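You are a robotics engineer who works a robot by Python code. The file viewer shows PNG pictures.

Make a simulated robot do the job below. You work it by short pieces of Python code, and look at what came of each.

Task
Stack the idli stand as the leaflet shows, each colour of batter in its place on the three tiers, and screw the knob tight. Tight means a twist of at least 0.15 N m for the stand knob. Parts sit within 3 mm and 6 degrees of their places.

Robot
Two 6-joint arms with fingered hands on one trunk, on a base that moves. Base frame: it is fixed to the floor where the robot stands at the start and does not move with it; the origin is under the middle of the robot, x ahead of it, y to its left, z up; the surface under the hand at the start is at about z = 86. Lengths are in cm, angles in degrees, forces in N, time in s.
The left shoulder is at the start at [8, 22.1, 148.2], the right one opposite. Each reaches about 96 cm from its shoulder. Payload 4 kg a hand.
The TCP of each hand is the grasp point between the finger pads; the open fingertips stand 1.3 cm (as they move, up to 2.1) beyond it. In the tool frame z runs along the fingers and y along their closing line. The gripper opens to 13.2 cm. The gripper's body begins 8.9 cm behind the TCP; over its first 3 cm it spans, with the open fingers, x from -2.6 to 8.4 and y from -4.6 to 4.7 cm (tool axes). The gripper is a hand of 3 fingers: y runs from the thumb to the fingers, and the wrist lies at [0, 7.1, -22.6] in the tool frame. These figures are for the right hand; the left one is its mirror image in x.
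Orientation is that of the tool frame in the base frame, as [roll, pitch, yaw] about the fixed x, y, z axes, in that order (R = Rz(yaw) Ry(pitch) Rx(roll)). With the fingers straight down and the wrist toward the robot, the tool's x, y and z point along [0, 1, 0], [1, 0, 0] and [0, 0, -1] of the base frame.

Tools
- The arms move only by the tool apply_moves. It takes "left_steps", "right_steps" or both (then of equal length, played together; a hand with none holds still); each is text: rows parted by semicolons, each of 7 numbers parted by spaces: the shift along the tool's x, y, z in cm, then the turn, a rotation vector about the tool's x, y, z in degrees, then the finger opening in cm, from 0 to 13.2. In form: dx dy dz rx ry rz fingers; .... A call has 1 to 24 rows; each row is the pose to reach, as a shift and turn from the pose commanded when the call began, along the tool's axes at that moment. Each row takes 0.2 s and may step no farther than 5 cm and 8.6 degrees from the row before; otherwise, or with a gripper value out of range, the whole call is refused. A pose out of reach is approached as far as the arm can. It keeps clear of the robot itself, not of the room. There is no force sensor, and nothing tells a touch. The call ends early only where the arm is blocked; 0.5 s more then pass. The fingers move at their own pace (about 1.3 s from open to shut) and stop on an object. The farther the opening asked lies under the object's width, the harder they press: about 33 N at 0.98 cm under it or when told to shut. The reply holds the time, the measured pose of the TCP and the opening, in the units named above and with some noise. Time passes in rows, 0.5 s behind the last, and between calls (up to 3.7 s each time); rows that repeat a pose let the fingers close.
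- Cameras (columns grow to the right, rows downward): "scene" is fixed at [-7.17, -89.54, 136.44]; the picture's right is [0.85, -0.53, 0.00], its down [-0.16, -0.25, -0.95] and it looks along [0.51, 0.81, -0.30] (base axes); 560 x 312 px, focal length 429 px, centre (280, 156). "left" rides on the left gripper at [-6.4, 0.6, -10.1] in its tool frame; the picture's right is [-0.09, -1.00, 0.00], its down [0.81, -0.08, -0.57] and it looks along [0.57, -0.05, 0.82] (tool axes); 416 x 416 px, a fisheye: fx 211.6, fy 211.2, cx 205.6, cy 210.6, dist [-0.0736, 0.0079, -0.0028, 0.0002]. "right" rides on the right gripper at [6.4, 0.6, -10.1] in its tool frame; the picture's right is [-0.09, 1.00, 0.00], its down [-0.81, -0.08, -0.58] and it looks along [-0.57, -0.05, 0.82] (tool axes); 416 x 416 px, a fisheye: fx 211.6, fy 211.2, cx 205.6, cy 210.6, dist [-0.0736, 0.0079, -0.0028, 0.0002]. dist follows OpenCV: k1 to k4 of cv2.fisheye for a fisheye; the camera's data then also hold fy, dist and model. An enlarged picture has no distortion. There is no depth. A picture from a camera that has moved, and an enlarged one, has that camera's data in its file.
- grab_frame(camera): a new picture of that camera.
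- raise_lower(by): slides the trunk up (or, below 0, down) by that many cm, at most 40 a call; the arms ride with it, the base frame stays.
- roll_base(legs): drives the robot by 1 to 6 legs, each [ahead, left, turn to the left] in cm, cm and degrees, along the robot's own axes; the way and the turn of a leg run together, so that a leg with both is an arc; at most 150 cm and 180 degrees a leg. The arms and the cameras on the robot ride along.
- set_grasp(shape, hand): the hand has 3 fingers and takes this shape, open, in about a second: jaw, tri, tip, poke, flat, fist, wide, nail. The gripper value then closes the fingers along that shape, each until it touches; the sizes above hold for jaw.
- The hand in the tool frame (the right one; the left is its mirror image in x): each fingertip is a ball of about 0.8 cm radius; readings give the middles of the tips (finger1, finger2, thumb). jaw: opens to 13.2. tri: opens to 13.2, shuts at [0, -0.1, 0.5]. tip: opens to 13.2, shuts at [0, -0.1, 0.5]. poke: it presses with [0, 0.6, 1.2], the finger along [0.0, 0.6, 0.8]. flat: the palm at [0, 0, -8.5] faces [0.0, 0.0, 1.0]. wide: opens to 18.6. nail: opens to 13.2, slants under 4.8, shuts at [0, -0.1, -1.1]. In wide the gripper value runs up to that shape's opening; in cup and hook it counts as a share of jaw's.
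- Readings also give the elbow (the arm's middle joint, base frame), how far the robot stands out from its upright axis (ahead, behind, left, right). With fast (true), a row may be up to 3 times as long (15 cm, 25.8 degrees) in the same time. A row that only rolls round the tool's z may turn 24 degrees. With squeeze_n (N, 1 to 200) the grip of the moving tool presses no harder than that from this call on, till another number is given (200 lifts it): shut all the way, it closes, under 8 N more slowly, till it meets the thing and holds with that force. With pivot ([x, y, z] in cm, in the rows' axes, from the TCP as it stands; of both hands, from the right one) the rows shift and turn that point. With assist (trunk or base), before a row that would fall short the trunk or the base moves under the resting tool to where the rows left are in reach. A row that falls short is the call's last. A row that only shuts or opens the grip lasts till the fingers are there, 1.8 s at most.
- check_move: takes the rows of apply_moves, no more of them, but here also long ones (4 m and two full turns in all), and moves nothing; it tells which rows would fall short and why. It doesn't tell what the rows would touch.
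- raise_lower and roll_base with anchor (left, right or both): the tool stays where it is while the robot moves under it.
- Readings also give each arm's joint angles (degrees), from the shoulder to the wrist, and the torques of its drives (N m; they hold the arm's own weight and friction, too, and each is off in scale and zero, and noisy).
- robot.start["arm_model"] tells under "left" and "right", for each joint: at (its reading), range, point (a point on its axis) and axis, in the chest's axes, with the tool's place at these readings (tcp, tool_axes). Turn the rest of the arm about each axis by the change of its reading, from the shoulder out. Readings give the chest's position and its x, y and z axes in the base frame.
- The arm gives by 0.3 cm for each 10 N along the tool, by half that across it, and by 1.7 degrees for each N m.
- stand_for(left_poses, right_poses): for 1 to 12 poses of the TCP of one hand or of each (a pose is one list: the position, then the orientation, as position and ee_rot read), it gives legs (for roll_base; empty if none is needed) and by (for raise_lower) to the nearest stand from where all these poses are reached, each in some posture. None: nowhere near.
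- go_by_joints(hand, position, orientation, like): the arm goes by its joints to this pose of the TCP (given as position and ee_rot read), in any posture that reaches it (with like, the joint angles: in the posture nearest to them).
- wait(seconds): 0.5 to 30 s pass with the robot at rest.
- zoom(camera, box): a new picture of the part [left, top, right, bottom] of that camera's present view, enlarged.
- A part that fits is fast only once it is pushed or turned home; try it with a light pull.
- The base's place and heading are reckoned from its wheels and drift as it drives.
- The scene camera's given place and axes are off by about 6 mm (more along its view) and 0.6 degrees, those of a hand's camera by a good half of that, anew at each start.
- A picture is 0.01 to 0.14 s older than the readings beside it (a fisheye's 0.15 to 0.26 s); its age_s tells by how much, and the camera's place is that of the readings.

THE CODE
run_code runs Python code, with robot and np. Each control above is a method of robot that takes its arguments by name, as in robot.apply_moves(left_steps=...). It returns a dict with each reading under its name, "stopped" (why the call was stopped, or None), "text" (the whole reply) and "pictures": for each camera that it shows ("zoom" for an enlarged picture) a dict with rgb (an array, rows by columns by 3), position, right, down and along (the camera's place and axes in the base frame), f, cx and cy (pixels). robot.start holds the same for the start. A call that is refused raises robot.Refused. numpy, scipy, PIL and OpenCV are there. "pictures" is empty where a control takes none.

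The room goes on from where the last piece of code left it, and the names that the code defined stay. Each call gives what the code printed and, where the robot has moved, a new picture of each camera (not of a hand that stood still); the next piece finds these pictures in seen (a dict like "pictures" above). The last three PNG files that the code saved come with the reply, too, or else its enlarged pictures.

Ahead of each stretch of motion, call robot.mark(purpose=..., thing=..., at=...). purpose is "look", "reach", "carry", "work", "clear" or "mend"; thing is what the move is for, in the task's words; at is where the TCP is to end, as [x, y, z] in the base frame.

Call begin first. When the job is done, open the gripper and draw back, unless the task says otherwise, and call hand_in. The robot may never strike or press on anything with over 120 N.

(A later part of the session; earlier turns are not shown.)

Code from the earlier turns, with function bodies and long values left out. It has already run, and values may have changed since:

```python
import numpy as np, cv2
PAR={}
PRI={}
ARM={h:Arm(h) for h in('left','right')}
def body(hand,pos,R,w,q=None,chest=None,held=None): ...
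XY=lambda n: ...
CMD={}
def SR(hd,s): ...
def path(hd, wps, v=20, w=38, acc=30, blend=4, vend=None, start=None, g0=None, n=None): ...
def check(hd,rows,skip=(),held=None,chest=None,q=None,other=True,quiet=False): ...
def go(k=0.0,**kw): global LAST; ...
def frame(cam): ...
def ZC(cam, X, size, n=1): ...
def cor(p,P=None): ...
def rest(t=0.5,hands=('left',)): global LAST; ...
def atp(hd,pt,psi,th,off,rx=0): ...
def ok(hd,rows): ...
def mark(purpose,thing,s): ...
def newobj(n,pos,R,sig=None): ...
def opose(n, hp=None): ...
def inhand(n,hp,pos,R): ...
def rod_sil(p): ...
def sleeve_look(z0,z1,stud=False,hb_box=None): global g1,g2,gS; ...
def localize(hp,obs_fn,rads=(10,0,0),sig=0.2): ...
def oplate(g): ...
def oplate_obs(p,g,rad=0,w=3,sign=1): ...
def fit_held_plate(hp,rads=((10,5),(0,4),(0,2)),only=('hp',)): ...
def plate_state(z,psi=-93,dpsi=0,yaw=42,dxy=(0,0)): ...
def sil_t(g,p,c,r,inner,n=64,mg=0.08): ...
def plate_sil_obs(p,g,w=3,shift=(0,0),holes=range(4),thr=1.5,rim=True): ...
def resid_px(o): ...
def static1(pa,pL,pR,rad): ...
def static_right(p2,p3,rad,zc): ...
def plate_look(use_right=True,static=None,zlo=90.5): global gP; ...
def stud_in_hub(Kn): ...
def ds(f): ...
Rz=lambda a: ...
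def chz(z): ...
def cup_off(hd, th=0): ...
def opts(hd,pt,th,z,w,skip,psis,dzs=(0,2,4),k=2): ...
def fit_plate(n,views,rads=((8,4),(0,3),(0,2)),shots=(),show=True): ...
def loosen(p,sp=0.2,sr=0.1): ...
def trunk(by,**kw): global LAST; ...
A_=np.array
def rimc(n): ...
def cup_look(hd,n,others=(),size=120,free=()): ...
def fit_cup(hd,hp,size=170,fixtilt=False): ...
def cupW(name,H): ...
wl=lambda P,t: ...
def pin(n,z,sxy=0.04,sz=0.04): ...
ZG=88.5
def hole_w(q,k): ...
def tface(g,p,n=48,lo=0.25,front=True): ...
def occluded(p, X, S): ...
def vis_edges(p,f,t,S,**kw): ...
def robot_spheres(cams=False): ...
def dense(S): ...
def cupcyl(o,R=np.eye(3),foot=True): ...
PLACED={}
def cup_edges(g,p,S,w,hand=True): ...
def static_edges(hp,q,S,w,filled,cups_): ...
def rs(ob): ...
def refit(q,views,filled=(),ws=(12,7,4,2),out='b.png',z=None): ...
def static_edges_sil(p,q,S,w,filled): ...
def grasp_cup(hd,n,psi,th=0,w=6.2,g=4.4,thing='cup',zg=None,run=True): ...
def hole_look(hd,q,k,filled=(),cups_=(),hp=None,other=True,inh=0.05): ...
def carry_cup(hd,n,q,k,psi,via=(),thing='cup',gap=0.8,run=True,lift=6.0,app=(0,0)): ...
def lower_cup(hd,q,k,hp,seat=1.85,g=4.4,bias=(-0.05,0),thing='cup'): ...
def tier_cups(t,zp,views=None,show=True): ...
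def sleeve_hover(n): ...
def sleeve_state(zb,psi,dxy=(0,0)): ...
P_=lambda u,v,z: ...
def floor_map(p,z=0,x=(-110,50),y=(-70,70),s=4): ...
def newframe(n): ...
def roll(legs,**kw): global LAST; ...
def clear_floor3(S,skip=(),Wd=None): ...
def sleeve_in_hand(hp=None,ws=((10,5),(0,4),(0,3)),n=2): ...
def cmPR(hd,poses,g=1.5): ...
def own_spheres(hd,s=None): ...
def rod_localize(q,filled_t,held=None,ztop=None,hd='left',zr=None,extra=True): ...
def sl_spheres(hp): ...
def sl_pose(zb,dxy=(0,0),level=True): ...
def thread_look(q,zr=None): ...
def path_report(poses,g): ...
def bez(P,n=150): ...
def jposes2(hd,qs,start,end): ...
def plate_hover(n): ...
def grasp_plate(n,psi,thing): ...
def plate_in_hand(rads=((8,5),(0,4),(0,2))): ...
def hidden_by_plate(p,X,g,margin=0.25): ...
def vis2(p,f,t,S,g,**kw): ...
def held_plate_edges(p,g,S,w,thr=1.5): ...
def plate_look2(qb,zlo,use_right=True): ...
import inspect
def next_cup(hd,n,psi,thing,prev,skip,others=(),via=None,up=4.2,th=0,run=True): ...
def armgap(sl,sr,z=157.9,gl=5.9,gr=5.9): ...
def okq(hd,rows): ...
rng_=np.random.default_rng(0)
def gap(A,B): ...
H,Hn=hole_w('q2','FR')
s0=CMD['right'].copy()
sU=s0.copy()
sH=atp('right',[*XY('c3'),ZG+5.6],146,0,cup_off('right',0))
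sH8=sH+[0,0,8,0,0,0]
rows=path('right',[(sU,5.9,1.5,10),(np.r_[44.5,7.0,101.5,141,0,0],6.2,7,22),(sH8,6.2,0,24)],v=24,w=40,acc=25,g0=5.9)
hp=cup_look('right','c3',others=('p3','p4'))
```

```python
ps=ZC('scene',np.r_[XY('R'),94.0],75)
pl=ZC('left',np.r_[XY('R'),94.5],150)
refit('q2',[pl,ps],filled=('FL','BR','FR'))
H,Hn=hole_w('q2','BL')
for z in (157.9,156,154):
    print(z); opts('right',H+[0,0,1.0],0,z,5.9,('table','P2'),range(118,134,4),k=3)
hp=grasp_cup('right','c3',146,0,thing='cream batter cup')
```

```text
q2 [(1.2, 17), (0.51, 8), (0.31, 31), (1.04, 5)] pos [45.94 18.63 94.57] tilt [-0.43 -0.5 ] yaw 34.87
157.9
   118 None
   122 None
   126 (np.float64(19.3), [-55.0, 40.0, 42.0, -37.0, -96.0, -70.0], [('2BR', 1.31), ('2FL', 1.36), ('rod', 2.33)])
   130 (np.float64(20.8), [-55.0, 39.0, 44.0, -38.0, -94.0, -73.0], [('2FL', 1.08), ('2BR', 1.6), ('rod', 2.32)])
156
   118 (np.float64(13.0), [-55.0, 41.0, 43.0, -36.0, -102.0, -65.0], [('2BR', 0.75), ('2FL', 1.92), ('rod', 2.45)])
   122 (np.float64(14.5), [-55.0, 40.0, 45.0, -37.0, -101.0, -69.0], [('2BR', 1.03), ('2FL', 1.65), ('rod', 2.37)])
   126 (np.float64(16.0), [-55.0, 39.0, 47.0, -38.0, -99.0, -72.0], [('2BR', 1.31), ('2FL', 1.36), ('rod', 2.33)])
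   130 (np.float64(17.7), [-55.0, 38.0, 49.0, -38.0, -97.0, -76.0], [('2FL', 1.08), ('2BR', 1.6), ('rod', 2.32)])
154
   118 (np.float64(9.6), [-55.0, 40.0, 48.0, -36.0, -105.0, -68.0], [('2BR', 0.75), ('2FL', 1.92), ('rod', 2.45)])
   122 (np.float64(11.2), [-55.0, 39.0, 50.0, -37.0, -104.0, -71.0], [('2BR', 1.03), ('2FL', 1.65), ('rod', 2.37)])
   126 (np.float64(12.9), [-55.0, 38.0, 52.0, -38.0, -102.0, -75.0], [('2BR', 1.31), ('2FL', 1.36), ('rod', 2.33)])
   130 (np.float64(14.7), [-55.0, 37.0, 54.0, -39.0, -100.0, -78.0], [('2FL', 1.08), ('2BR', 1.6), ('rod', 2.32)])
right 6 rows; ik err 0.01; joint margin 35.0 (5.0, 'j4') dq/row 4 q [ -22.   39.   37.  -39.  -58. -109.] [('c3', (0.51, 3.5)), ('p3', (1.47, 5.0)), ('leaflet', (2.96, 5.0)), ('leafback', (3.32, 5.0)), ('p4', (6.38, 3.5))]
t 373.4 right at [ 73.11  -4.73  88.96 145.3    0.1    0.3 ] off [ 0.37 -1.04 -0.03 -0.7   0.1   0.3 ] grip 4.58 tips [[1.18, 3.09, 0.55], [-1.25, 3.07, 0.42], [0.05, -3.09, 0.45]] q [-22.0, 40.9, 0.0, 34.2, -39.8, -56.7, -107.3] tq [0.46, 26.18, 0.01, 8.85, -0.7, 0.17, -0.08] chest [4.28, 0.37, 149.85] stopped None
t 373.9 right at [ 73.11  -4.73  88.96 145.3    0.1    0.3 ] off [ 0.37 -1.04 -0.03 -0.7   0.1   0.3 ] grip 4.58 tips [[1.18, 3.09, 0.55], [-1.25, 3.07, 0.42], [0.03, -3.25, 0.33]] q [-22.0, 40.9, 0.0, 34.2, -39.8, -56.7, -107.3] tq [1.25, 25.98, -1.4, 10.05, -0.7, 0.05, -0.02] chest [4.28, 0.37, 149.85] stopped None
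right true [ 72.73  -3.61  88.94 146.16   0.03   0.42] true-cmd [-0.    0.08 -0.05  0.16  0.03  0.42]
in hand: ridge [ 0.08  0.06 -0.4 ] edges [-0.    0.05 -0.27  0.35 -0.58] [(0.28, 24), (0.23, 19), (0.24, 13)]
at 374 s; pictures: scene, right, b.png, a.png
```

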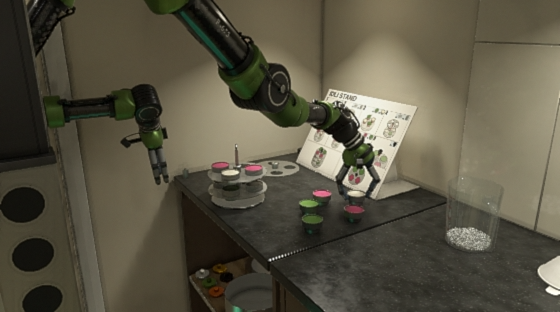

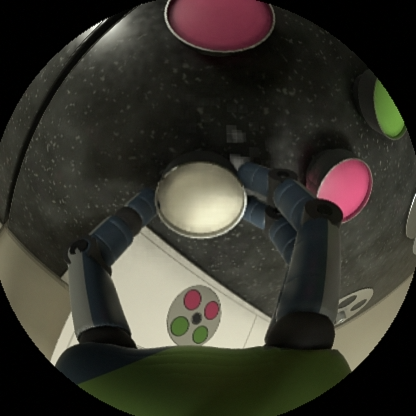

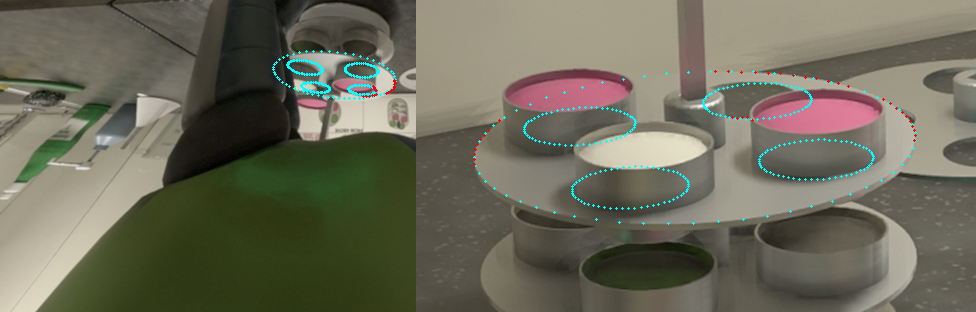

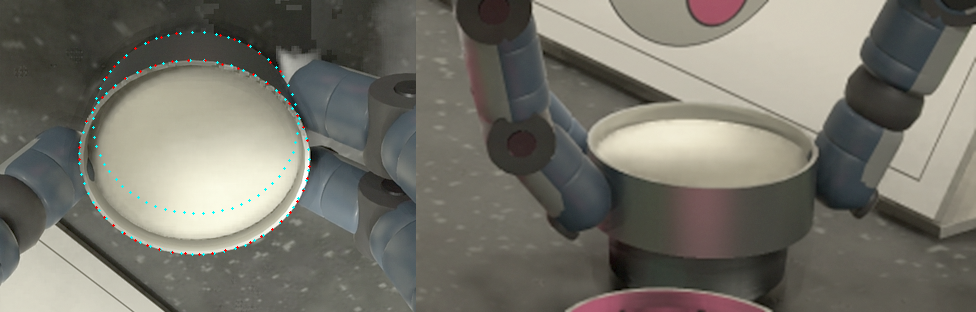

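```python
print({k:(PAR[k],PRI.get(k)) for k in PAR if k.startswith('q2')})
newobj('q2',[45.93,18.62,94.58],Rz(41.9)); pin('q2',94.58)
print({k:(PAR[k],PRI.get(k)) for k in PAR if k.startswith('q2')})
mark('carry','cream batter cup',np.r_[49.84,22.18,96.0])
trunk(8)
rest(hands=('right',))
ps=ZC('scene',np.r_[XY('R'),94.0],75)
pl=ZC('left',np.r_[XY('R'),94.5],130)
refit('q2',[pl,ps],filled=('FL','BR','FR'),ws=(6,4,2))
```

```text
{'q2x': (np.float64(45.94147298944141), (np.float64(45.92957910917233), 0.04)), 'q2y': (np.float64(18.627215778458964), (np.float64(18.606423288227266), 0.04)), 'q2z': (np.float64(94.57004041593609), (94.55, 0.04)), 'q2u': (np.float64(0.08370065950725551), None), 'q2v': (np.float64(-0.6529901566745144), None), 'q2w': (np.float64(-7.130337681677966), (0.0, 30))}
{'q2x': (np.float64(45.92957910917233), (np.float64(45.92957910917233), 0.04)), 'q2y': (np.float64(18.606423288227266), (np.float64(18.606423288227266), 0.04)), 'q2z': (94.58, (94.58, 0.04)), 'q2u': (0.0, None), 'q2v': (0.0, None), 'q2w': (0.0, (0.0, 30))}
t 375.4 left at [  26.44   27.72  102.67 -102.7     6.1    -0.3 ] off [ 0.44 -0.28 -0.27 -0.7   0.1  -0.3 ] grip 5.83 tips [[-1.25, 3.75, 0.62], [1.19, 3.67, 0.43], [0.0, -3.79, 0.42]] q [-3.2, -45.4, 0.0, 135.5, -39.2, -79.9, -92.7] tq [-0.36, -4.8, 0.67, 8.49, -0.35, 0.04, 0.01] chest [4.21, 0.39, 157.84] stopped None
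t 375.4 right at [ 73.14  -4.75  96.99 145.4    0.1    0.3 ] off [ 0.41 -1.14  0.06 -0.76  0.07 -0.12] grip 4.57 tips [[1.18, 3.09, 0.55], [-1.25, 3.07, 0.42], [0.03, -3.25, 0.33]] q [-22.0, 40.9, 0.0, 34.2, -39.8, -56.6, -107.3] tq [0.32, 25.68, -0.2, 9.86, -0.61, -0.03, 0.0] chest [4.21, 0.39, 157.84] stopped None
t 375.9 right at [ 73.09  -4.77  97.   145.3    0.1    0.3 ] off [ 0.36 -1.16  0.07 -0.86  0.07 -0.12] grip 4.57 tips [[1.18, 3.09, 0.55], [-1.25, 3.07, 0.42], [0.03, -3.25, 0.33]] q [-22.0, 40.7, 0.0, 34.6, -39.7, -56.8, -107.5] tq [1.05, 25.55, 0.52, 10.4, -0.45, 0.0, -0.05] chest [4.21, 0.38, 157.83] stopped None
q2 [(0.05, 38), (0.03, 28), (0.14, 34), (0.04, 4)] pos [45.91 18.61 94.56] tilt [-0.69 -0.33] yaw 41.26
at 376 s; pictures: scene, right, left, b.png
```

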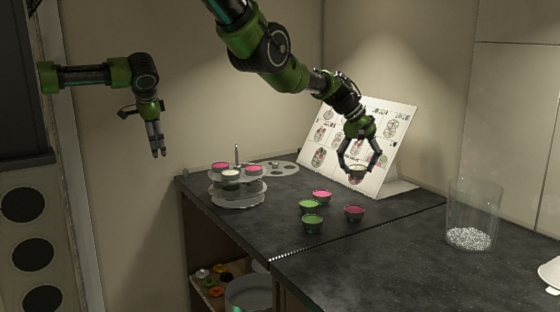

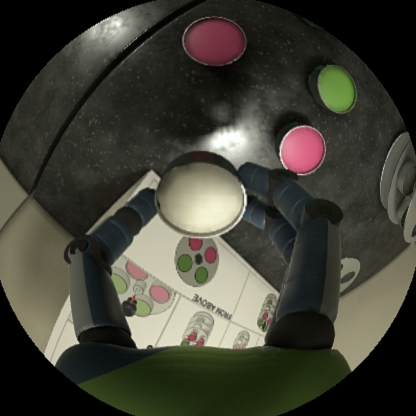

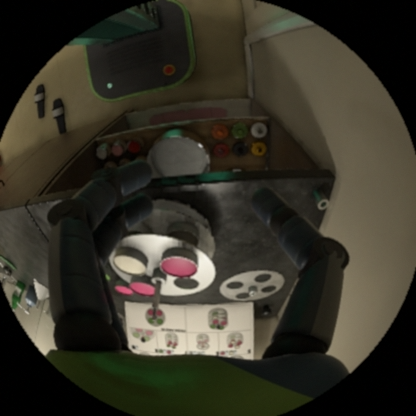

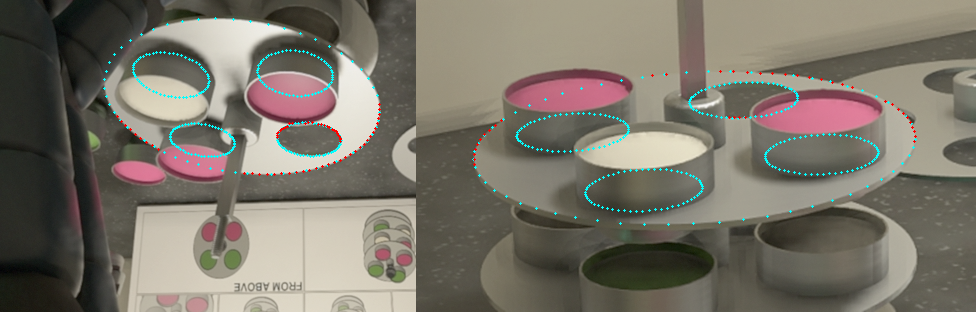

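```python
rows=carry_cup('right','c3','q2','BL',128,via=[(0.65,[57.0,19.5,101.5])],app=(0.7,0.3),thing='cream batter cup',run=False,lift=0.3)
print(np.round(rows[:,:4],1))
```

```text
right 15 rows; ik err 0.01; joint margin 21.1 (12.0, 'j6') dq/row 5 q [-56.  41.  37. -38. -92. -69.] [('held-P2', (0.6, 14.0)), ('2FL', (1.75, 14.0)), ('held-rod', (2.14, 14.0)), ('2BR', (2.16, 14.0)), ('held-2BR', (2.28, 14.0))]
[[ 72.5  -3.3  97.2 146. ]
 [ 71.9  -2.3  97.5 145.5]
 [ 70.8  -0.7  97.8 144.7]
 [ 69.3   1.5  98.2 143.6]
 [ 67.4   4.2  98.7 142.2]
 [ 65.5   7.1  99.2 140.7]
 [ 63.5   9.9  99.7 139.2]
 [ 61.6  12.8 100.3 137.8]
 [ 59.6  15.6 100.7 136.2]
 [ 57.3  18.2 101.1 134.4]
 [ 54.8  20.4 101.1 132.1]
 [ 52.4  21.6 100.8 129.8]
 [ 50.7  22.1  99.9 128.4]
 [ 50.1  22.1  98.8 128. ]
 [ 49.9  22.1  98.4 128. ]]
at 376 s; pictures: scene
```

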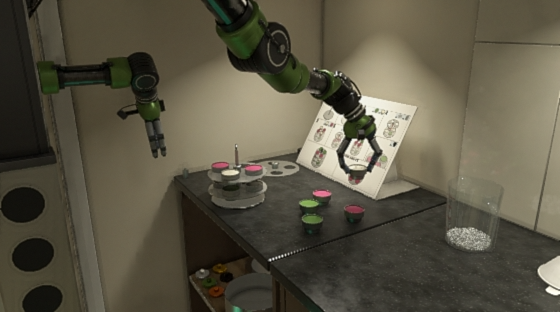

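```python
sS=rows[-1].copy(); sS[2]-=2.5
r2=np.r_[rows,[rows[-1]*0.5+sS*0.5,sS]]
check('right',r2,skip=('c3','table','P2')); g=okq('right',r2); print(g)
if g:
    rows=carry_cup('right','c3','q2','BL',128,via=[(0.65,[57.0,19.5,101.5])],app=(0.7,0.3),thing='cream batter cup',run=True,lift=0.3)
    hp=hole_look('right','q2','BL',filled=('FL','BR','FR'),cups_=(),other=True)
```

```text
right 17 rows; ik err 0.01; joint margin 21.1 (12.0, 'j6') dq/row 9 q [-56.  45.  24. -38. -86. -64.] [('2FL', (1.07, 16.0)), ('2BR', (1.78, 16.0)), ('rod', (2.23, 16.0)), ('1BL', (3.14, 16.0)), ('sl2', (3.44, 16.0))]
True
right 15 rows; ik err 0.01; joint margin 21.1 (12.0, 'j6') dq/row 5 q [-56.  41.  37. -38. -92. -69.] [('held-P2', (0.6, 14.0)), ('2FL', (1.75, 14.0)), ('held-rod', (2.14, 14.0)), ('2BR', (2.16, 14.0)), ('held-2BR', (2.28, 14.0))]
t 379.3 right at [ 50.96  21.49  98.49 127.4   -0.6   -0.3 ] off [ 1.03 -0.57  0.09 -0.6  -0.01 -0.44] grip 4.57 tips [[1.18, 3.09, 0.55], [-1.25, 3.07, 0.42], [0.03, -3.25, 0.33]] q [-55.3, 41.4, 0.0, 36.2, -37.6, -91.3, -69.4] tq [0.6, 27.09, -0.66, 8.66, -0.59, -0.14, 0.09] chest [4.12, 0.35, 157.83] stopped None
t 379.8 right at [ 50.95  21.5   98.49 127.4   -0.6   -0.3 ] off [ 1.02 -0.56  0.09 -0.6  -0.01 -0.44] grip 4.57 tips [[1.18, 3.09, 0.55], [-1.25, 3.07, 0.42], [0.03, -3.25, 0.33]] q [-55.3, 41.4, 0.0, 36.2, -37.5, -91.3, -69.4] tq [0.53, 26.14, 0.03, 8.95, -0.66, -0.2, -0.14] chest [4.11, 0.35, 157.83] stopped None
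cup [(0.37, 24), (0.94, 16), (0.52, 14)] scene [(1.96, 12), (0.25, 12), (0.94, 11), (1.86, 11), (1.02, 5)] static [(0.45, 63), (0.45, 17)] [(0.15, 18)] other [(0.57, 16), (0.56, 10), (0.62, 7), (1.27, 15), (0.36, 10), (0.46, 6)] [(0.37, 20), (1.07, 27)]
in hand [ 0.02  0.05 -0.32 -0.71 -0.5 ] was [-0.    0.05 -0.27  0.35 -0.58] shot [0.08 0.13 0.11 0.31 0.02 0.03]
right true [ 50.2   22.04  98.46 128.04  -0.9   -0.27] true-cmd [ 0.28 -0.03  0.06  0.04 -0.31 -0.41]
foot - hole [ 0.21 -0.09  0.9 ] rim above plate 4.15 tilt [0.9 0.9] nominal - hole [-0.05  0.05]
at 380 s; pictures: scene, right, a.png, b.png
```

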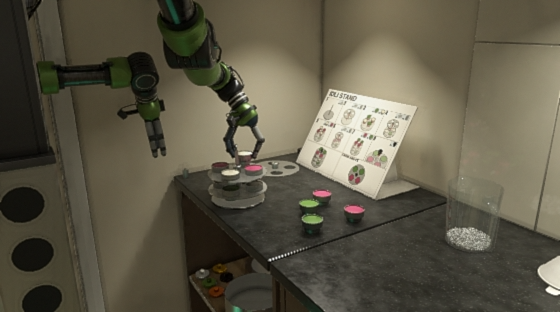

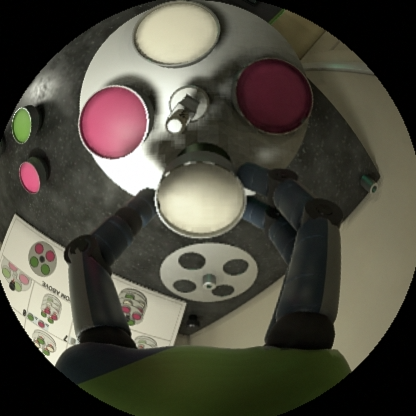

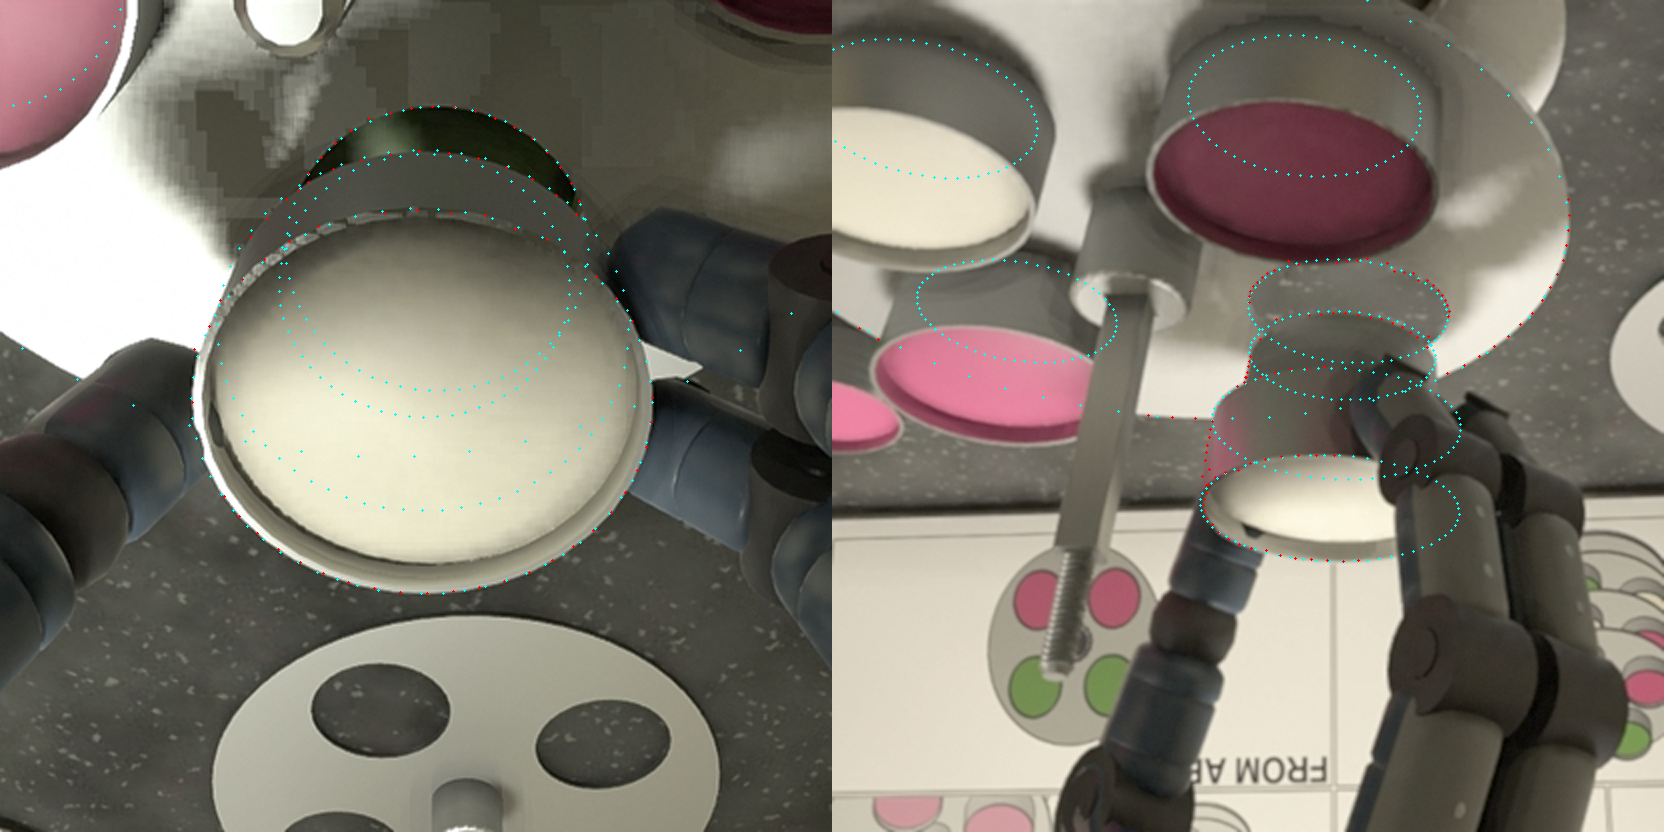

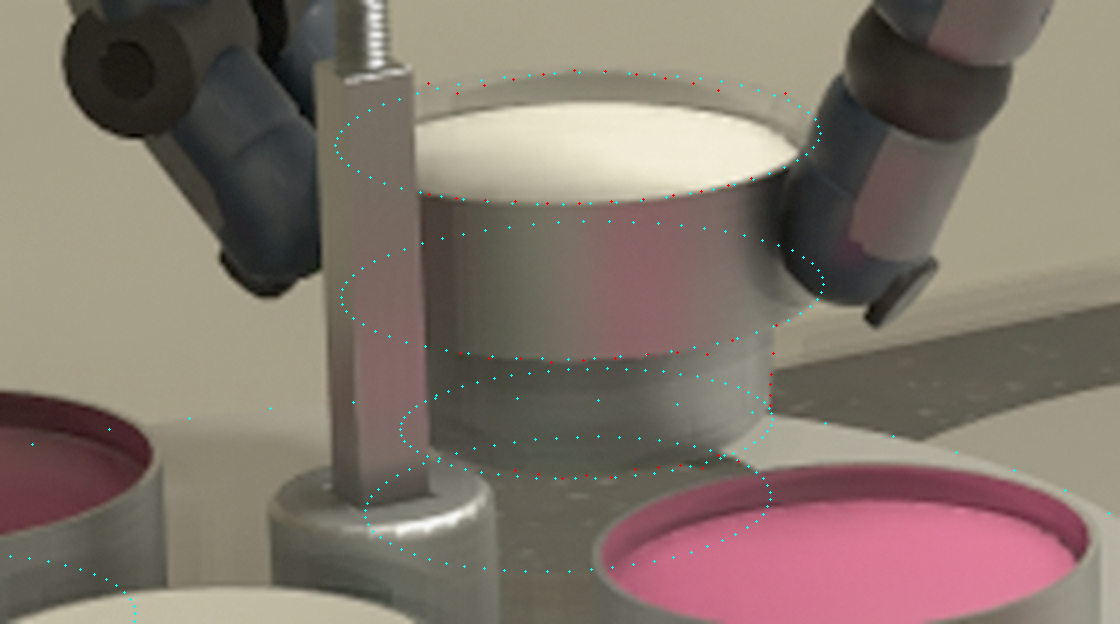

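```python
lower_cup('right','q2','BL',hp,seat=1.85,bias=(-0.05,0),thing='cream batter cup')
```

```text
shift [-0.29  0.09] down 2.30 5
t 381.3 right at [ 50.39  21.49  96.28 127.4   -0.6   -0.3 ] off [ 0.47 -0.64  0.12 -0.64  0.3  -0.03] grip 4.57 tips [[1.18, 3.09, 0.55], [-1.25, 3.07, 0.42], [0.03, -3.25, 0.33]] q [-55.6, 44.7, 0.0, 25.9, -37.6, -85.9, -65.0] tq [0.99, 27.36, -1.25, 8.46, -0.57, -0.25, -0.01] chest [4.12, 0.37, 157.83] stopped None
t 381.8 right at [ 50.38  21.47  96.28 127.4   -0.6   -0.3 ] off [ 0.46 -0.66  0.12 -0.64  0.3  -0.03] grip 4.57 tips [[1.18, 3.09, 0.55], [-1.25, 3.07, 0.42], [0.03, -3.25, 0.33]] q [-55.6, 44.7, 0.0, 25.9, -37.6, -85.9, -65.0] tq [0.64, 26.08, 0.12, 8.6, -0.68, -0.26, -0.06] chest [4.11, 0.35, 157.83] stopped None
rim - hole by readings [-0.03 -0.2   1.98]
at 382 s; pictures: scene, right, a.png
```

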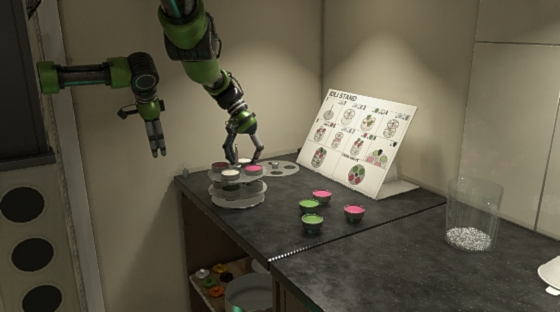

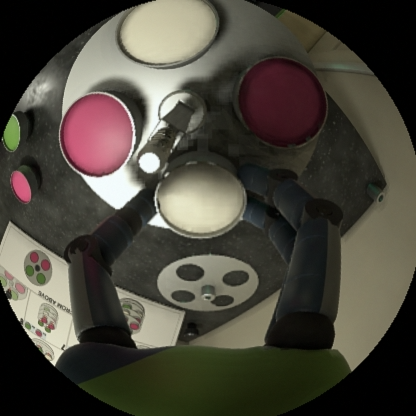

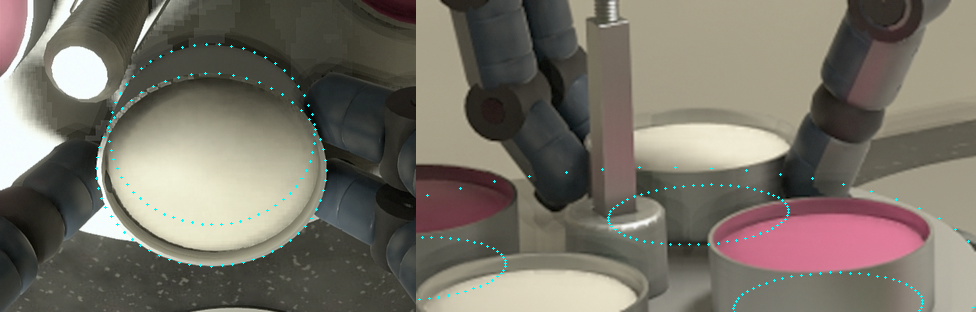

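```python
H,Hn=hole_w('q2','BL'); PLACED['2BL']=np.r_[H[:2],94.56+1.8]; cupW('2BL',np.r_[H[:2],94.56])
SC=cor(frame('scene'))['position']; print(SC)
def raygap(P0,P1,S):
    d=P1-P0; L=np.linalg.norm(d); d=d/L; t=np.clip((S[:,:3]-P0)@d,0,L)
    return (np.linalg.norm(P0+t[:,None]*d-S[:,:3],axis=1)-S[:,3]).min()
res=[]; q0=A_([-30,5,85,-25,-55,-130.])
for it in range(1200):
    s=A_([rng_.uniform(46,66),rng_.uniform(-12,4),rng_.uniform(97,110),rng_.uniform(150,195),rng_.uniform(0,25),0])
    R=SR('right',s); q,e=ARM['right'].ik(s[:3],R,q0,chz(157.9),clip=False)
    if e>0.1 or ARM['right'].margin(q).min()<8 or q[5]>0: continue
    S=body('right',s[:3],R,7.5,q,chz(157.9)); Sd=dense(S)
    gs=min(raygap(SC,A_([45.9,18.6,z]),Sd) for z in (96,100,104,108))
    cam=s[:3]+R@A_([6.4,0.6,-10.1]); Sf=np.r_[Sd[:27],Sd[len(S):]]
    gr=min(raygap(cam+0.15*(A_([45.9,18.6,z])-cam),A_([45.9,18.6,z]),Sf) for z in (97,101,105))
    v=A_([45.9,18.6,105])-cam; v/=np.linalg.norm(v); vt=R.T@v
    ang=np.degrees(np.arctan2(-vt[0],vt[2]))
    if gs>1.5 and gr>0.3 and ang<72: res.append((np.linalg.norm(s[:2]-[57.3,-1.8])+0.5*abs(s[2]-96)+0.15*abs(s[3]-150)+0.2*s[4],s,q,gs,gr,ang))
res.sort(key=lambda r:r[0]); print(len(res))
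for r in res[:10]: print(round(r[0],1),r[1].round(0),r[2].round(0),np.round(r[3:],1))
```

```text
[ -6.87 -89.19 136.94]
37
14.3 [ 64.   2. 107. 158.   0.   0.] [ -31.   24.   81.  -31.  -80. -128.] [ 1.9  0.3 49.8]
16.7 [ 50.   1. 107. 167.   3.   0.] [ -37.    3.  109.  -28.  -83. -132.] [ 1.8  0.7 59.9]
17.1 [ 48.  -0. 103. 166.   8.   0.] [ -36.   -4.  109.  -27.  -75. -127.] [ 2.   0.6 66. ]
17.3 [ 47.   1. 107. 159.   0.   0.] [ -42.    3.  109.  -35.  -90. -123.] [ 1.8  0.6 61.6]
17.8 [ 47.   1. 103. 173.   2.   0.] [ -40.   -2.  107.  -28.  -76. -133.] [ 2.1  1.4 70.6]
18.7 [ 48.  -2. 106. 164.  13.   0.] [ -31.   -7.  116.  -22.  -74. -128.] [ 2.1  0.9 59.2]
18.9 [ 47.   2. 108. 156.   6.   0.] [ -42.    2.  111.  -34.  -90. -120.] [ 1.8  0.5 54. ]
19.6 [ 47.  -4. 104. 184.   2.   0.] [ -31.   -7.  114.  -16.  -70. -152.] [ 1.5  2.4 71.9]
19.8 [ 48.  -6. 105. 159.  17.   0.] [ -26.  -12.  119.  -20.  -69. -126.] [ 1.6  0.6 59.2]
20.3 [ 47.  -1. 107. 172.   5.   0.] [ -36.   -4.  116.  -24.  -80. -137.] [ 2.6  1.7 61.4]
at 382 s; pictures: none, as the robot has not moved
```

```python
s0=CMD['right'].copy(); sU=s0.copy(); sU[2]+=4.2
sPR=A_([61,0.5,107,163,0,0.])
rr=path('right',[(sU,5.9,1.5,10),(np.r_[55.0,21.0,103.5,132,0,0],6.5,4,20),(sPR,7.5,0,22)],v=22,w=40,acc=25,g0=5.9)
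check('right',rr,skip=('table','2BL','P2')); check('right',rr[3:],skip=('table',)); print(okq('right',rr))
OFFS=A_([0,0.2,0.47])
sG=atp('left',[*XY('S1'),87.6],-19,12,OFFS); sH=sG+[-0.3,-0.6,4.8,0,0,0]
rl=path('left',[(np.r_[34.5,39.5,98.5,-40,12,0],3.4,5,20),(sH,3.2,0,14)],v=20,w=40,acc=25)
check('left',rl,other=False); print(okq('left',rl),sG.round(2))
k0=5
print([armgap(rl[int(np.clip(i-k0,0,len(rl)-1))][:6],rr[min(i,len(rr)-1)][:6])[0] for i in range(len(rl)+k0)])
for z in (96,101,107): print(armgap(A_([45.9,18.7,z,-106,0,0]),sPR,gl=1.2,gr=7.5)[0])
print(armgap(A_([69.4,35.7,88,-140,0,0]),sPR)[0],armgap(A_([57,27,100,-120,0,0]),sPR)[0])
```

```text
right 12 rows; ik err 0.01; joint margin 19.9 (2.0, 'j6') dq/row 12 q [ -30.   18.   89.  -28.  -79. -135.] [('2FL', (1.14, 0.0)), ('2BR', (1.64, 0.0)), ('rod', (3.01, 0.0)), ('1BL', (4.07, 0.0)), ('sl2', (4.23, 0.0))]
right 9 rows; ik err 0.01; joint margin 20.4 (0.0, 'j6') dq/row 12 q [ -30.   18.   89.  -28.  -79. -135.] [('2BL', (4.28, 0.0)), ('rod', (4.7, 1.5)), ('2BR', (5.71, 0.0)), ('2FL', (5.77, 0.0)), ('P2', (6.02, 0.0))]
True
left 15 rows; ik err 0.01; joint margin 6.7 (14.0, 'j6') dq/row 6 q [  26.   -3.   91.  -37. -108.  -46.] [('lwall', (1.78, 14.0)), ('S1', (2.87, 14.0)), ('table', (5.21, 14.0)), ('2FL', (10.05, 5.5)), ('P2', (10.38, 6.0))]
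True [ 39.22  45.48  88.06 -19.    12.     0.  ]
[np.float64(6.5), np.float64(6.4), np.float64(6.7), np.float64(7.9), np.float64(9.9), np.float64(12.2), np.float64(14.7), np.float64(17.4), np.float64(19.5), np.float64(21.3), np.float64(22.3), np.float64(22.3), np.float64(22.1), np.float64(22.2), np.float64(22.6), np.float64(22.4), np.float64(22.2), np.float64(22.4), np.float64(22.6), np.float64(22.7)]
6.6
4.2
2.2
16.1 7.3
at 382 s; pictures: scene
```

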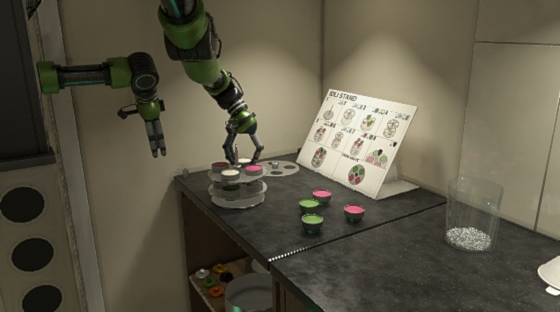

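```python
sPR=A_([64,-1.0,107.5,163,0,0.])
rr=path('right',[(sU,5.9,1.5,10),(np.r_[55.0,21.0,103.5,132,0,0],6.5,4,20),(sPR,7.5,0,22)],v=22,w=40,acc=25,g0=5.9)
q=check('right',rr,skip=('table','2BL','P2'))[0]; g=okq('right',rr)
Sd=dense(body('right',sPR[:3],SR('right',sPR),7.5,q,chz(157.9))); print([round(raygap(SC,A_([45.9,18.6,z]),Sd),1) for z in (96,100,104,108)],armgap(A_([45.9,18.7,107,-106,0,0]),sPR,gl=1.2,gr=7.5)[0])
gs=[armgap(rl[int(np.clip(i,0,len(rl)-1))][:6],rr[min(i+3,len(rr)-1)][:6])[0] for i in range(len(rl))]; print(min(gs))
if g and min(gs)>3:
    mark('clear','cream batter cup',sPR)
    go(right=np.array([np.r_[s0,5.9]]))
    rl2=np.r_[np.repeat([np.r_[CMD['left'],5.9]],3,0),rl]
    mark('reach','third sleeve',sH)
    go(left=rl2,right=rr); rest()
    hp=sleeve_hover('S1')
```

```text
right 13 rows; ik err 0.01; joint margin 20.1 (2.0, 'j6') dq/row 11 q [ -27.   21.   85.  -27.  -77. -137.] [('2FL', (1.13, 0.0)), ('2BR', (1.64, 0.0)), ('rod', (2.98, 0.0)), ('1BL', (4.05, 0.0)), ('sl2', (4.22, 0.0))]
[np.float64(8.0), np.float64(5.5), np.float64(3.0), np.float64(0.5)] 5.6
7.8
t 382.9 right at [ 50.37  21.48  96.3  127.4   -0.6   -0.3 ] off [ 0.45 -0.65  0.14 -0.64  0.3  -0.03] grip 5.81 tips [[1.24, 3.77, 0.57], [-1.18, 3.76, 0.58], [0.04, -3.8, 0.34]] q [-55.6, 44.7, 0.0, 26.0, -37.6, -86.0, -65.0] tq [0.4, 25.3, -0.1, 8.59, -0.5, -0.29, 0.08] chest [4.1, 0.35, 157.83] stopped None
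t 386.9 left at [ 39.8   44.54  92.76 -19.5   12.    -0.5 ] off [ 0.88 -0.34 -0.1  -0.5  -0.   -0.5 ] grip 3.3 tips [[-1.25, 2.4, 0.44], [1.19, 2.41, 0.53], [0.0, -2.6, 0.38]] q [26.9, -3.3, 0.0, 91.0, -36.4, -107.6, -46.1] tq [0.26, 7.96, 0.62, 7.56, -0.27, -0.3, 0.1] chest [4.29, 0.24, 157.85] stopped None
t 386.9 right at [ 63.92  -1.9  107.58 161.9    0.1    0.2 ] off [-0.08 -0.9   0.08 -1.1   0.1   0.2 ] grip 7.49 tips [[1.16, 4.54, 0.44], [-1.19, 4.47, 0.61], [-0.03, -4.66, 0.39]] q [-26.9, 20.5, 0.0, 86.3, -27.2, -77.0, -136.9] tq [1.04, 19.45, -0.75, 10.37, -0.39, 0.28, -0.1] chest [4.29, 0.24, 157.85] stopped None
t 387.4 left at [ 39.81  44.53  92.76 -19.5   12.    -0.5 ] off [ 0.89 -0.35 -0.1  -0.5  -0.   -0.5 ] grip 3.3 tips [[-1.25, 2.4, 0.44], [1.19, 2.41, 0.53], [0.0, -2.6, 0.38]] q [26.9, -3.3, 0.0, 90.9, -36.4, -107.6, -46.1] tq [-0.28, 7.51, 0.46, 7.79, -0.39, -0.16, 0.02] chest [4.27, 0.23, 157.85] stopped None
[(0.04, 41), (0.04, 48)] [ 0.04  0.09 -0.  ]
left true [ 38.73  44.82  92.78 -18.7   11.94  -0.48] true-cmd [-0.19 -0.06 -0.08  0.3  -0.06 -0.48]
at 387 s; pictures: scene, right, left, a.png
```

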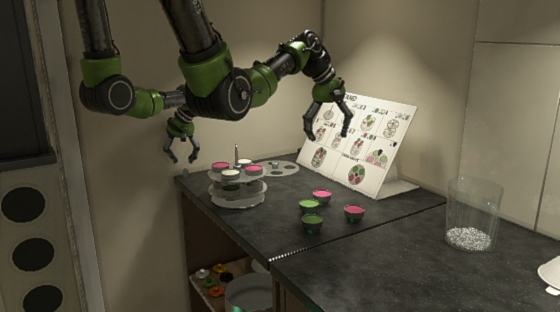

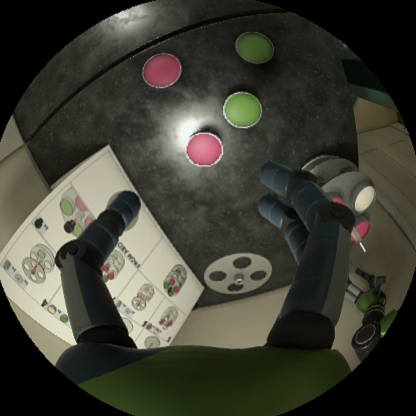

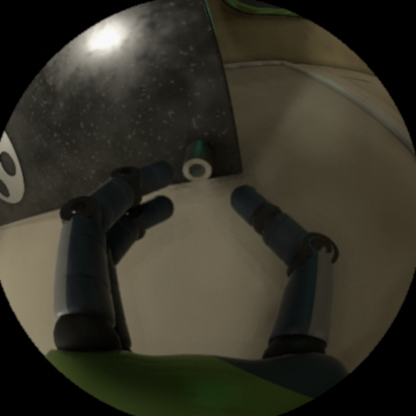

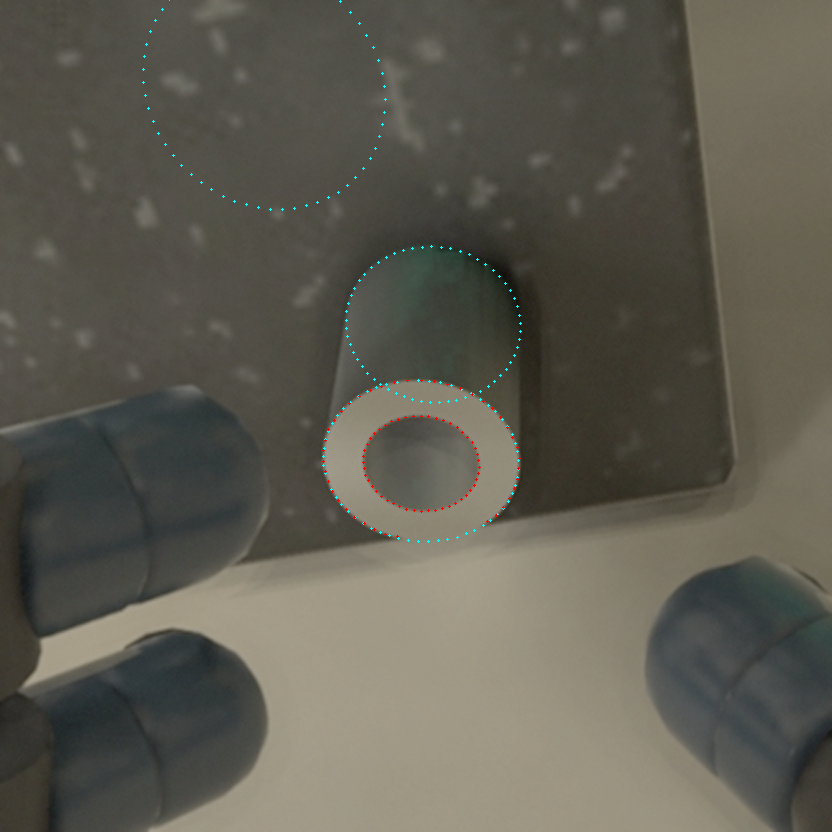

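```python
sG=atp('left',[*XY('S1'),87.6],-19,12,OFFS)
sM=sG+[0,-0.05,2.4,0,0,0]
rows=path('left',[(sM,3.2,0.8,10),(sG,3.2,0,6)],v=10,w=20,acc=20)
a=check('left',rows,skip=()); print(okq('left',rows))
print(ds(sleeve_in_hand)); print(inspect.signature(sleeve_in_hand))
print(ds(sleeve_state)); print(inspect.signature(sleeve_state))
print(ds(thread_look)); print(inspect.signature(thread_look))
```

```text
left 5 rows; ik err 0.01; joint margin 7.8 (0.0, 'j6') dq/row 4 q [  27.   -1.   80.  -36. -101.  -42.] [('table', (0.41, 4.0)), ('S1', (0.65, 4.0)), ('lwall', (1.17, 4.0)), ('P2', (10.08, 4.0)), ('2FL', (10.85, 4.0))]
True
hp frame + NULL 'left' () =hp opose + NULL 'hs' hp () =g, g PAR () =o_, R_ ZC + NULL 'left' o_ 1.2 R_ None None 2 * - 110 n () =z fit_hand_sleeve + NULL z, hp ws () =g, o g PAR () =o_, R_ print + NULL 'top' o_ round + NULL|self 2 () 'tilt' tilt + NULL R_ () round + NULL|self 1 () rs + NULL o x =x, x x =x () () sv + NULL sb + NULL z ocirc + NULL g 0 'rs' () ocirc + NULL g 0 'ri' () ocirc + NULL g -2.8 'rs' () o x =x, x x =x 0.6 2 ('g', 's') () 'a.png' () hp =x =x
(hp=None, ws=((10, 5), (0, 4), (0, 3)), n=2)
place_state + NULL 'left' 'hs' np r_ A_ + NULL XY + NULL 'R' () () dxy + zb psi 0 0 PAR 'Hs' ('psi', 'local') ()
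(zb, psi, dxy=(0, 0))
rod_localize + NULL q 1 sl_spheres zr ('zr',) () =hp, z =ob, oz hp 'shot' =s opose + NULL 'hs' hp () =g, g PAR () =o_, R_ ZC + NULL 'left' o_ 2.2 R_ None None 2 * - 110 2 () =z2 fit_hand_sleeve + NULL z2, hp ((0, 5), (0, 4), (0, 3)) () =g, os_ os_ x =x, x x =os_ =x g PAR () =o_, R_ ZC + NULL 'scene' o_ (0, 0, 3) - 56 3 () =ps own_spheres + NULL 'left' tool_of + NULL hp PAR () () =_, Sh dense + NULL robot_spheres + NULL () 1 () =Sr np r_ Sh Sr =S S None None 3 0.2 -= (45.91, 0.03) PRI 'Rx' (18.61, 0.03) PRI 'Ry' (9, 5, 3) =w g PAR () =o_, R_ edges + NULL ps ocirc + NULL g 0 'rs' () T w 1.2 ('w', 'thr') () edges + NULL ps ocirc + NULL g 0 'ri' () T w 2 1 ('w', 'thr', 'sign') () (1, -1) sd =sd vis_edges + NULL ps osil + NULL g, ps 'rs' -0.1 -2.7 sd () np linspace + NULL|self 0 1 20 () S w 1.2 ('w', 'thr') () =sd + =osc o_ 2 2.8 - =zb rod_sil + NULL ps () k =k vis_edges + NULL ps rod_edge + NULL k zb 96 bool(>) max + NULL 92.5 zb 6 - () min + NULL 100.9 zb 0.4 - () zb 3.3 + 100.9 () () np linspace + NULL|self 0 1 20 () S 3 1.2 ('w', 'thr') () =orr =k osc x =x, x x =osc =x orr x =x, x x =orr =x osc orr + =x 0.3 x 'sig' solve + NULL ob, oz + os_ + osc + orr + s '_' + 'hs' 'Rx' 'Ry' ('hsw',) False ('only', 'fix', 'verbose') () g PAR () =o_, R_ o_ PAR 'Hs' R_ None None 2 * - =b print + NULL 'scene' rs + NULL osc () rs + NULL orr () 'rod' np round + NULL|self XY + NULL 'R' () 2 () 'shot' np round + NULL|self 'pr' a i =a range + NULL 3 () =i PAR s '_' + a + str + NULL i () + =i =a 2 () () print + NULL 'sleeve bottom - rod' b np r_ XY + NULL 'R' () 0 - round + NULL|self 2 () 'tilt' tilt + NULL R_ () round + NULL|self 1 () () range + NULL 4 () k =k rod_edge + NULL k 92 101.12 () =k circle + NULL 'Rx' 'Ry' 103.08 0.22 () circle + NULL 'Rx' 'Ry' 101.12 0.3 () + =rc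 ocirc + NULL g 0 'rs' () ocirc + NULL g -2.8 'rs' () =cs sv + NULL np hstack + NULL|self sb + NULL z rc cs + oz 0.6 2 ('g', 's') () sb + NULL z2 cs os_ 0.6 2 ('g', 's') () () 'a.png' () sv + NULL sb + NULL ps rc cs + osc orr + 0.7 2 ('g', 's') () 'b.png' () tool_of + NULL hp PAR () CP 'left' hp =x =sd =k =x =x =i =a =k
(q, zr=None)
at 387 s; pictures: scene
```

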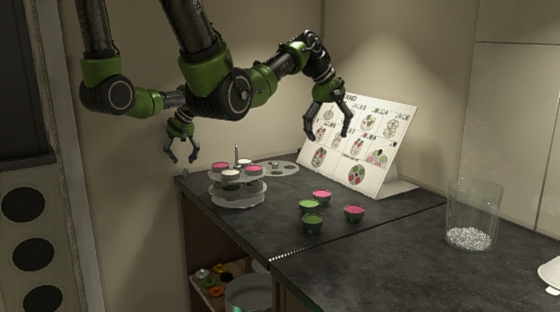

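```python
mark('reach','third sleeve',sG)
go(left=rows); rest()
hp=sleeve_hover('S1')
print('target',sG.round(2),'now',CMD['left'].round(2))
R=SR('left',CMD['left']); print('sleeve axis at z=87.6 in tool',(R.T@(np.r_[XY('S1'),87.6]-CMD['left'][:3])).round(2))
```

```text
t 389.0 left at [ 40.09  45.09  88.01 -19.7   11.9    0.2 ] off [ 0.87 -0.39 -0.05 -0.7  -0.1   0.2 ] grip 3.3 tips [[-1.25, 2.4, 0.44], [1.19, 2.41, 0.53], [0.0, -2.6, 0.38]] q [27.3, -0.2, 0.0, 79.4, -35.7, -100.8, -41.5] tq [0.47, 8.19, 0.62, 7.08, -0.4, -0.18, 0.03] chest [4.28, 0.23, 157.85] stopped None
t 389.5 left at [ 40.14  45.12  87.99 -19.7   11.9    0.2 ] off [ 0.92 -0.36 -0.07 -0.7  -0.1   0.2 ] grip 3.3 tips [[-1.25, 2.4, 0.44], [1.19, 2.41, 0.53], [0.0, -2.6, 0.38]] q [27.2, -0.3, 0.0, 79.5, -35.7, -100.8, -41.4] tq [-0.45, 8.03, 0.59, 7.6, -0.33, -0.34, 0.12] chest [4.28, 0.23, 157.85] stopped None
[(0.08, 31), (0.1, 48)] [0.01 0.12 0.05]
left true [ 39.19  45.5   88.01 -18.88  12.     0.18] true-cmd [-0.03  0.02 -0.05  0.12  0.    0.18]
target [ 39.22  45.48  88.06 -19.    12.     0.  ] now [ 39.19  45.5   88.01 -18.88  12.     0.18]
sleeve axis at z=87.6 in tool [0.   0.24 0.42]
at 389 s; pictures: scene, left, a.png
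```

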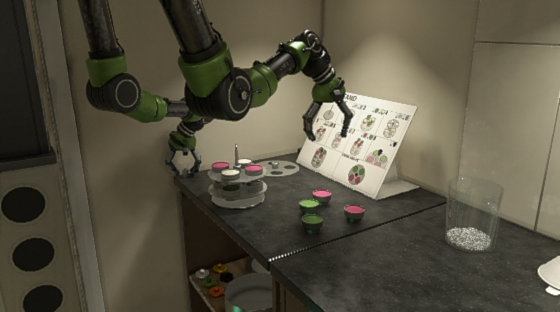

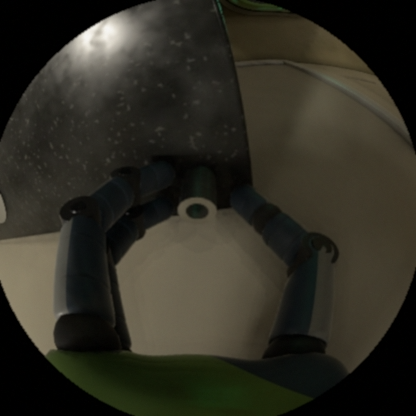

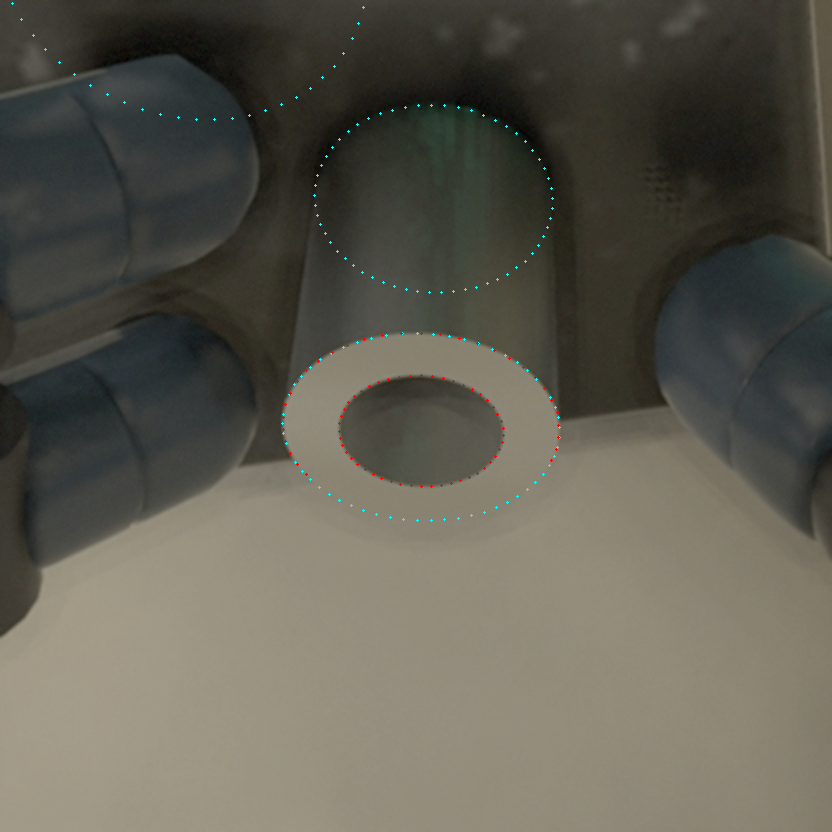

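```python
go(left=np.array([np.r_[CMD['left'],0.85]]),squeeze_n=12)
rest(1.0)
hp=frame('left')
inhand('hs',hp,np.r_[XY('S1'),88.82],np.eye(3))
hp=sleeve_in_hand(hp)
def sl_tool():
    o,R=opose('hs')(PAR); return np.round(o,2),np.round(np.degrees(R[:2,2]),1), (o-1.2*R[:,2]).round(2)
print(sl_tool())
```

```text
t 390.8 left at [ 40.15  45.11  88.   -19.7   11.9    0.2 ] off [ 0.96 -0.39 -0.01 -0.82 -0.1   0.02] grip 1.39 tips [[-1.23, 1.39, 0.49], [1.16, 1.45, 0.5], [0.03, -1.41, 0.25]] q [27.2, -0.3, 0.0, 79.5, -35.7, -100.9, -41.4] tq [-0.13, 8.17, 0.54, 7.37, -0.41, -0.26, 0.08] chest [4.28, 0.22, 157.85] stopped None
t 391.8 left at [ 40.14  45.11  88.   -19.7   11.9    0.2 ] off [ 0.95 -0.39 -0.01 -0.82 -0.1   0.02] grip 1.39 tips [[-1.19, 1.27, 0.47], [1.16, 1.45, 0.5], [0.03, -1.41, 0.25]] q [27.2, -0.3, 0.0, 79.5, -35.7, -100.9, -41.4] tq [-0.28, 8.15, 0.42, 7.2, -0.41, -0.29, 0.07] chest [4.28, 0.23, 157.85] stopped None
in tool: centre [-0.    0.26  0.59] axis [ 0.14  0.05 -0.99]
top [39.49 45.29 88.79] tilt [ 1.6 -4.7] [(0.19, 34), (0.22, 48), (0.37, 18), (0.34, 8), (1.36, 9)]
(array([ 0.2 ,  0.33, -0.79]), array([8. , 2.8]), array([0.03, 0.27, 0.4 ]))
at 392 s; pictures: scene, left, a.png
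```

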